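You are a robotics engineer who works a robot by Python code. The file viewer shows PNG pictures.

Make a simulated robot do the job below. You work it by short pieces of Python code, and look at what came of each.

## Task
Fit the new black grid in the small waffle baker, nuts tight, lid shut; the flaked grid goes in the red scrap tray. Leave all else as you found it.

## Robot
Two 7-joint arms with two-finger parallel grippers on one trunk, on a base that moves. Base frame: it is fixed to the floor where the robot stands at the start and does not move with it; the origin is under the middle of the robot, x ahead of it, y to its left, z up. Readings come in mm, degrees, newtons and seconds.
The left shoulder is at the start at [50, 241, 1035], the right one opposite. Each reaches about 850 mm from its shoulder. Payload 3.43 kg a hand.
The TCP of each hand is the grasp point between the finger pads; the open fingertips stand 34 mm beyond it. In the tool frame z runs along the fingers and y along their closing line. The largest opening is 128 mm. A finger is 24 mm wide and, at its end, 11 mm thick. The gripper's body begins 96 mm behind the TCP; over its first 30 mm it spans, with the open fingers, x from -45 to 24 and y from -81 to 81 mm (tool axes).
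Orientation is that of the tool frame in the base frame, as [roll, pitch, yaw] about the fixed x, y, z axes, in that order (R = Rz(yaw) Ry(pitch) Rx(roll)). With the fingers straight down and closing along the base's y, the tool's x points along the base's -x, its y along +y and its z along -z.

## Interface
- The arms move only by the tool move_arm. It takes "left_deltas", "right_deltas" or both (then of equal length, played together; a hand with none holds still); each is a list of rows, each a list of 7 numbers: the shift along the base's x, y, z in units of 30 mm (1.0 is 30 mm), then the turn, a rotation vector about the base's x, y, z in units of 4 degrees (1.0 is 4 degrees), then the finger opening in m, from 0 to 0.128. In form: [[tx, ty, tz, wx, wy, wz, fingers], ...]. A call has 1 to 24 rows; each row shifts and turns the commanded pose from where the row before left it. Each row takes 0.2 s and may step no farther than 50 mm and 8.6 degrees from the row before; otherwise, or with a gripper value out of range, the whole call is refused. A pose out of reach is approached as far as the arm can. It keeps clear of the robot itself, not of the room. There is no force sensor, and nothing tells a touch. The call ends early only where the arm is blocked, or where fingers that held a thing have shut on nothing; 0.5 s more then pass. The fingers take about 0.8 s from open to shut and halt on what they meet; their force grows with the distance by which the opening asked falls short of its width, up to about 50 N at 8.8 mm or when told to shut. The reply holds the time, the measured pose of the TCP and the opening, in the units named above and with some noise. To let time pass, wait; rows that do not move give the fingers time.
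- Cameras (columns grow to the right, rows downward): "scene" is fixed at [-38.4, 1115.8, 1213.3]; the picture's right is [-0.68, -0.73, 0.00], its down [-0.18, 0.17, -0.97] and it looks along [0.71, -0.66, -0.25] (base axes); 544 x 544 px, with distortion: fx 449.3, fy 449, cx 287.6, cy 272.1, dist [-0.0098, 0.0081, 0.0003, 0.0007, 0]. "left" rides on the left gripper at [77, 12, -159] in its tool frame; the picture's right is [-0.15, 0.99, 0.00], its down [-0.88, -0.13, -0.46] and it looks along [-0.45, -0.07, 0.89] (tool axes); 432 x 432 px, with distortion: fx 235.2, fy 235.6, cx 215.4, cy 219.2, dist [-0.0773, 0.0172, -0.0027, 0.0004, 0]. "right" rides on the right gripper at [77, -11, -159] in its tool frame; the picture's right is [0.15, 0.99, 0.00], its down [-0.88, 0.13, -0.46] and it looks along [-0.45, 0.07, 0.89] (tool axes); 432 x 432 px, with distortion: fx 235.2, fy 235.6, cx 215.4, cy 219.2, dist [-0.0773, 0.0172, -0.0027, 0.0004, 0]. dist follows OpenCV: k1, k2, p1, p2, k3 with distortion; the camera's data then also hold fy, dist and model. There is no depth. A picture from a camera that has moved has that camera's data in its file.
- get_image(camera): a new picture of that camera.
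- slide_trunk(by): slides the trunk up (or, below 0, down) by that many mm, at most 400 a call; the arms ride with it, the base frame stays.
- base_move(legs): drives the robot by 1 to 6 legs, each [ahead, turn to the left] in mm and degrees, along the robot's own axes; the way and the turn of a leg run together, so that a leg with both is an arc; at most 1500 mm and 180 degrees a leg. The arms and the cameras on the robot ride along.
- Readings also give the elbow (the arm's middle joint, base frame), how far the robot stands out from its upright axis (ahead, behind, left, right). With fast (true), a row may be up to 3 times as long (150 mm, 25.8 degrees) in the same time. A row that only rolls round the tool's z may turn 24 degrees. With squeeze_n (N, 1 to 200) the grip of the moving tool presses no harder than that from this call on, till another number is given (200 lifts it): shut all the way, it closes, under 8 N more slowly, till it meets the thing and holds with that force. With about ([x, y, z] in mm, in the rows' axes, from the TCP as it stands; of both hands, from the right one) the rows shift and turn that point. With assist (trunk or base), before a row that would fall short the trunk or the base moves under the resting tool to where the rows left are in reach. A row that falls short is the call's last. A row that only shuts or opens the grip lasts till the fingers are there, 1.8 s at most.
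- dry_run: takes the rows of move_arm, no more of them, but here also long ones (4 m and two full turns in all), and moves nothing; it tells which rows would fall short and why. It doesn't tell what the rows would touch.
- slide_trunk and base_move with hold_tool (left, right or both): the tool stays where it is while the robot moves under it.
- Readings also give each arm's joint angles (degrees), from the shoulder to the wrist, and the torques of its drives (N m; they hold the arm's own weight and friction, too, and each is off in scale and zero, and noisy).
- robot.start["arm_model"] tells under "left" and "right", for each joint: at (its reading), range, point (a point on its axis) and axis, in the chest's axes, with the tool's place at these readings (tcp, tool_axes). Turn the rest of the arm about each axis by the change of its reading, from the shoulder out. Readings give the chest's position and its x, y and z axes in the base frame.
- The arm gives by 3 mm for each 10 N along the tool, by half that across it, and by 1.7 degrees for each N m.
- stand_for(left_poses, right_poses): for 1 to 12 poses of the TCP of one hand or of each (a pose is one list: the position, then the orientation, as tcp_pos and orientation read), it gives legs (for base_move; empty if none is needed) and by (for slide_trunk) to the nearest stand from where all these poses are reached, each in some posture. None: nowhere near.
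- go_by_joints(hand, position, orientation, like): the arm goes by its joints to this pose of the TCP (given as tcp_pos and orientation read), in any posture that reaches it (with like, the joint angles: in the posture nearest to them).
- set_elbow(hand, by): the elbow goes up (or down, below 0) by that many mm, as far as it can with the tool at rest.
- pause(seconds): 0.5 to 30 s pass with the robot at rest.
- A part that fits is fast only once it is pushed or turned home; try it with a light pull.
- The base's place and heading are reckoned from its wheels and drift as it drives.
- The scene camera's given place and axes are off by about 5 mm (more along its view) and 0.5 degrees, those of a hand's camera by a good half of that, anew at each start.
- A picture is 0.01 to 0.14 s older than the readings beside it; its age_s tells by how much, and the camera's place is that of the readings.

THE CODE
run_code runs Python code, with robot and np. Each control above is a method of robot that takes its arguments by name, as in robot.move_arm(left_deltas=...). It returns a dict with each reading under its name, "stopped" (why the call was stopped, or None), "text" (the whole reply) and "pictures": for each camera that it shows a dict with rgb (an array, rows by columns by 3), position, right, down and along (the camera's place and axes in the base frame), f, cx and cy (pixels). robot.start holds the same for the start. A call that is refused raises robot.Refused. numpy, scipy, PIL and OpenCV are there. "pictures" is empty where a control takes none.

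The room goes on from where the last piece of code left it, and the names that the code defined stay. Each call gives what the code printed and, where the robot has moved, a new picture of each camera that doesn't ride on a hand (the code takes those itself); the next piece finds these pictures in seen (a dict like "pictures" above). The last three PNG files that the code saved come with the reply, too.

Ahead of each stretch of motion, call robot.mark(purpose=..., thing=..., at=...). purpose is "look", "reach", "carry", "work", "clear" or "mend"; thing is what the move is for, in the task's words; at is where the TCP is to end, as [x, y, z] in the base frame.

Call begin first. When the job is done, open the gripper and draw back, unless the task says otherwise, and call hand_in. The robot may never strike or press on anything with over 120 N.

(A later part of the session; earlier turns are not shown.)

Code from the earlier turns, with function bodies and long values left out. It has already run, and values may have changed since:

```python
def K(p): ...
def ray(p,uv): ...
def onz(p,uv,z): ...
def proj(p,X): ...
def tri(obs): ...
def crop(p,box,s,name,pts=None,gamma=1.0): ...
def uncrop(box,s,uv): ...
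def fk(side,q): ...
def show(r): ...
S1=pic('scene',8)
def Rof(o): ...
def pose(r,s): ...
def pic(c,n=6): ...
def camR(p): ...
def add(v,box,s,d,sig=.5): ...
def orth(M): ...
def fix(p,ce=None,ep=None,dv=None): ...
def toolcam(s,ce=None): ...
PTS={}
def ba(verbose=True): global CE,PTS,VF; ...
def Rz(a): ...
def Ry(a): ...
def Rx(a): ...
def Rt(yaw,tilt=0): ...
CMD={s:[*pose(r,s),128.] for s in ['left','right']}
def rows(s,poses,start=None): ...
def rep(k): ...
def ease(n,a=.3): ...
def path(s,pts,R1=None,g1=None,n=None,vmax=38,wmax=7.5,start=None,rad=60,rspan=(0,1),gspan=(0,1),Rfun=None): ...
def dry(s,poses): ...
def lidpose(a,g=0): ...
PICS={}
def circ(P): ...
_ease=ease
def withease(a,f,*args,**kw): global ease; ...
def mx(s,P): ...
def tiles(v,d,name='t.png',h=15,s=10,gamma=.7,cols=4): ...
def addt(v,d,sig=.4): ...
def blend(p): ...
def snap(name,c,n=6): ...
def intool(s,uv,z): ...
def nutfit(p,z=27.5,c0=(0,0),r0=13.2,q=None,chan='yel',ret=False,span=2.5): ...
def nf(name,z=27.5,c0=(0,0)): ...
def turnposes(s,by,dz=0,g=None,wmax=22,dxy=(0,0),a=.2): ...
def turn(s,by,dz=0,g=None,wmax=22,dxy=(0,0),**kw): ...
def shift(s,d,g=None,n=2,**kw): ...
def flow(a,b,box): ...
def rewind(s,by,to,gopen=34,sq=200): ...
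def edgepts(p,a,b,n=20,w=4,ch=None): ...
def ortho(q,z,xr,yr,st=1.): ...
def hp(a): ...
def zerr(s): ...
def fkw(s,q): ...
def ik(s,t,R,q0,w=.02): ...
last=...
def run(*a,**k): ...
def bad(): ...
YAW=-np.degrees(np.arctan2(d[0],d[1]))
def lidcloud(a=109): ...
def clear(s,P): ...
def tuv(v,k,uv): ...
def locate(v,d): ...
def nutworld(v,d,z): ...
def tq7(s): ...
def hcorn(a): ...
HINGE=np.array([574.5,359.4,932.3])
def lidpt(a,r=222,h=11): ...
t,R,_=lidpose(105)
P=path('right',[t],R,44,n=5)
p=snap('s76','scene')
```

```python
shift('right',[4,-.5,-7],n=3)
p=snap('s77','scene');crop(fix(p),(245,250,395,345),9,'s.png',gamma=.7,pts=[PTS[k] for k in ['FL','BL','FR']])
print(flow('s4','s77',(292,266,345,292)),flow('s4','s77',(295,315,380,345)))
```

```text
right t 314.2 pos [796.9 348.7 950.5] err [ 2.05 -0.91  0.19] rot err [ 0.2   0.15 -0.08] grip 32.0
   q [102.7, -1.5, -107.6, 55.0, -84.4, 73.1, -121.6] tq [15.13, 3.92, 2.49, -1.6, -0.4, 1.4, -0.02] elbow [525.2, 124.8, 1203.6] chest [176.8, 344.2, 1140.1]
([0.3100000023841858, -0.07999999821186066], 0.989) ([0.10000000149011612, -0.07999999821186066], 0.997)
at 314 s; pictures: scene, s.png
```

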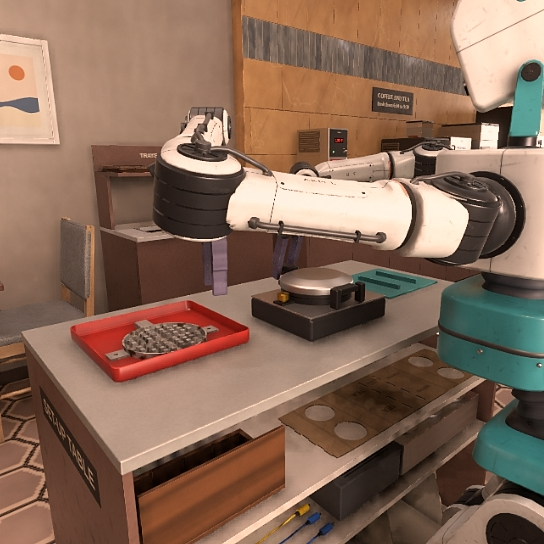

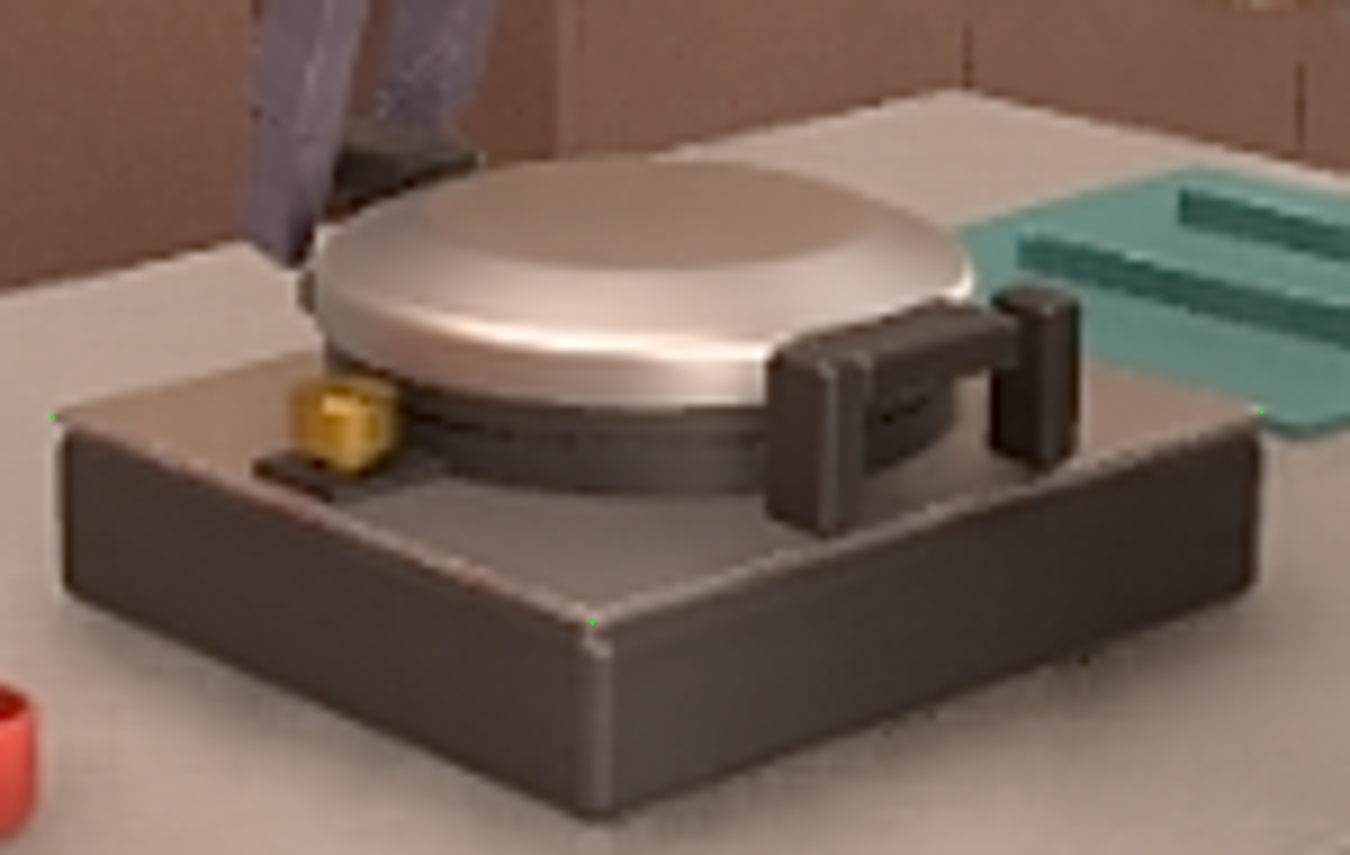

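```python
t,R,_=CMD['right'];t=t+[1,0,-1]
robot.mark(purpose='clear',thing='waffle baker lid',at=[590,330,1130])
run(right=[(t,R,0),(t,R,60)],squeeze_n=200,quiet=True)
run(right=path('right',[t+[-15,0,90],[590,330,1130]],Rt(YAW,8),128,n=11))
p=snap('r78','right');crop(fix(p),(0,0,432,300),3,'r.png',gamma=.7,pts=[PTS[k] for k in ['HL','HR','BL','BR','FL','FR','nutL','nutR']])
p=snap('s78','scene');crop(fix(p),(50,240,450,400),3.4,'s.png',gamma=.8)
crop(fix(p),(245,250,395,345),9,'s2.png',gamma=.7)
print(flow('s4','s78',(292,266,345,292)),flow('s4','s78',(295,315,380,345)))
PICS['S']=S1;print(flow('S','s78',(270,258,300,274)))
```

```text
right t 317.8 pos [ 589.9  327.2 1128.8] err [-0.1 -2.8 -1.2] rot err [ 0.09 -0.1   0.17] grip 127.0
   q [125.6, 13.7, -92.2, 89.9, -63.4, 94.6, -101.7] tq [11.83, 1.64, 5.36, -3.48, 0.0, 0.22, -0.05] elbow [472.0, 43.4, 1320.7] chest [177.1, 343.3, 1141.9]
([0.25999999046325684, -0.20000000298023224], 0.98) ([0.1599999964237213, -0.019999999552965164], 0.996)
([0.6899999976158142, -0.1899999976158142], 0.965)
at 318 s; pictures: scene, r.png, s.png, s2.png
```

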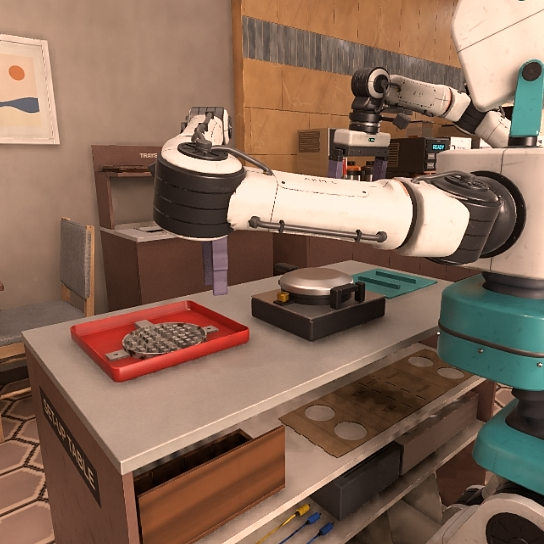

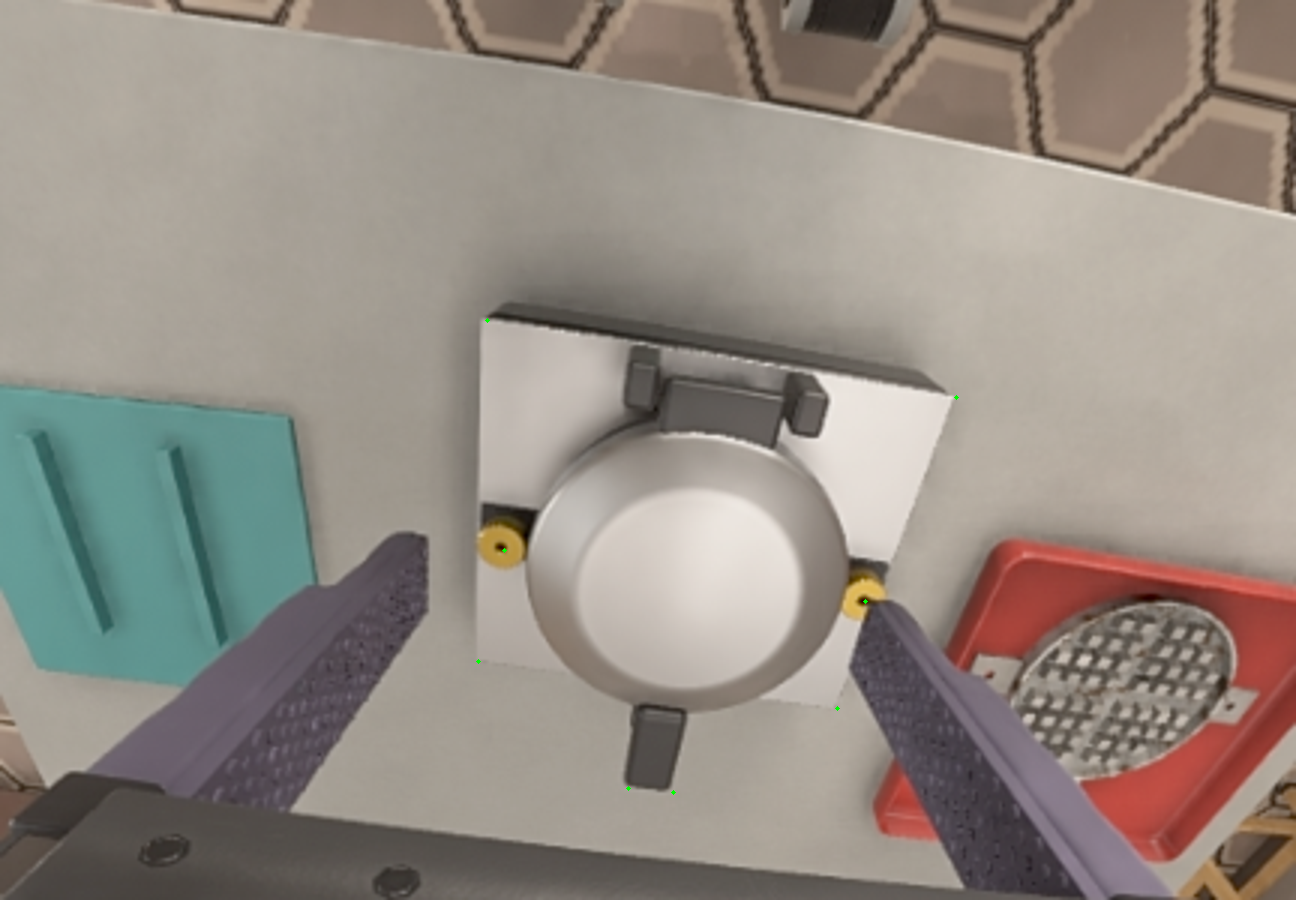

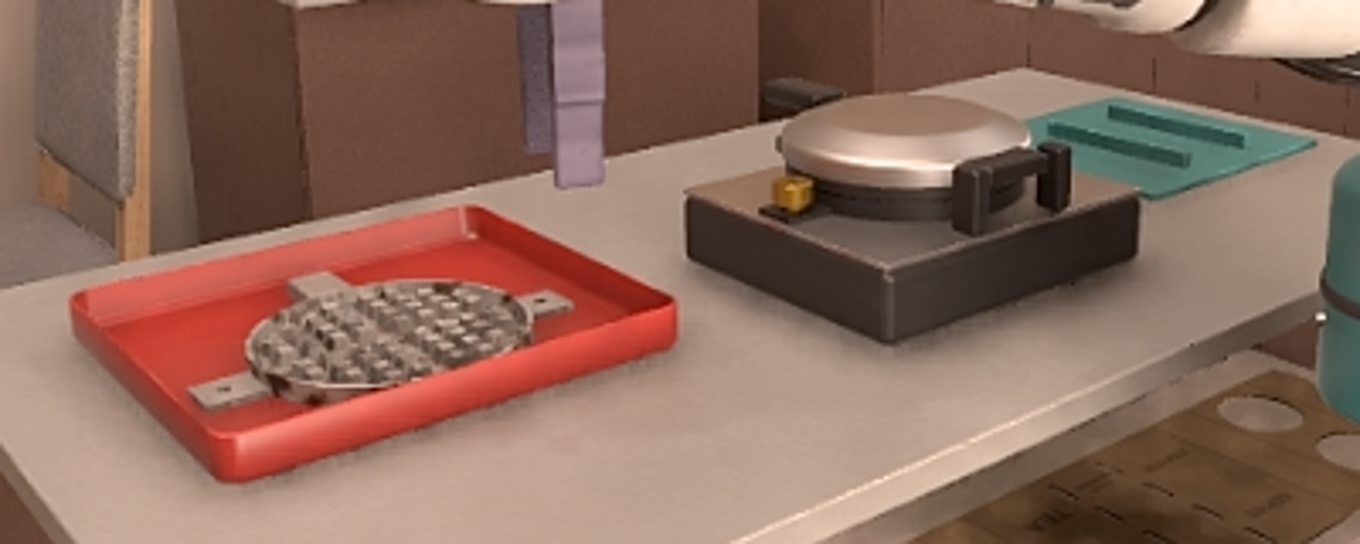

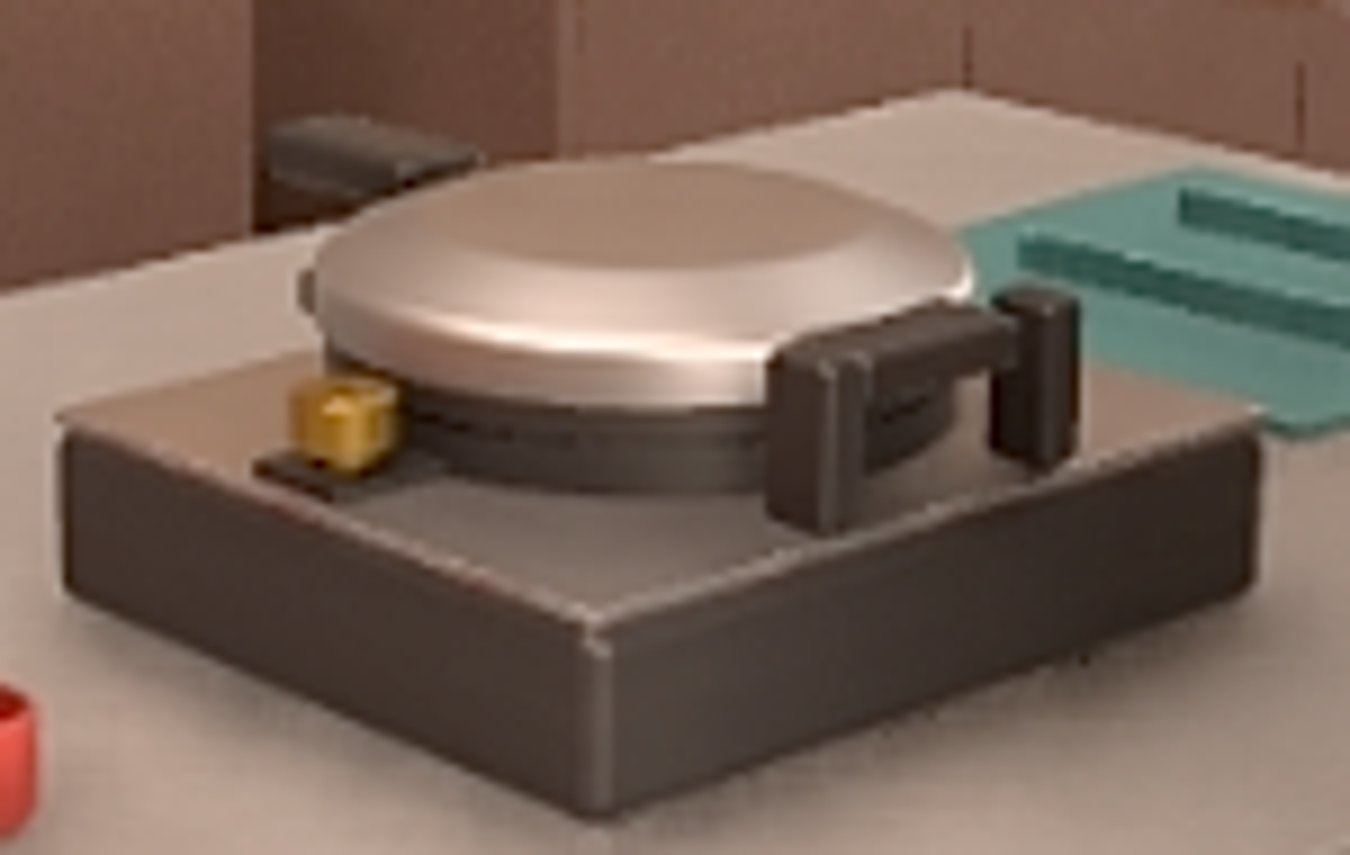

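Request:
hand_in()

```text
Handed in.
```

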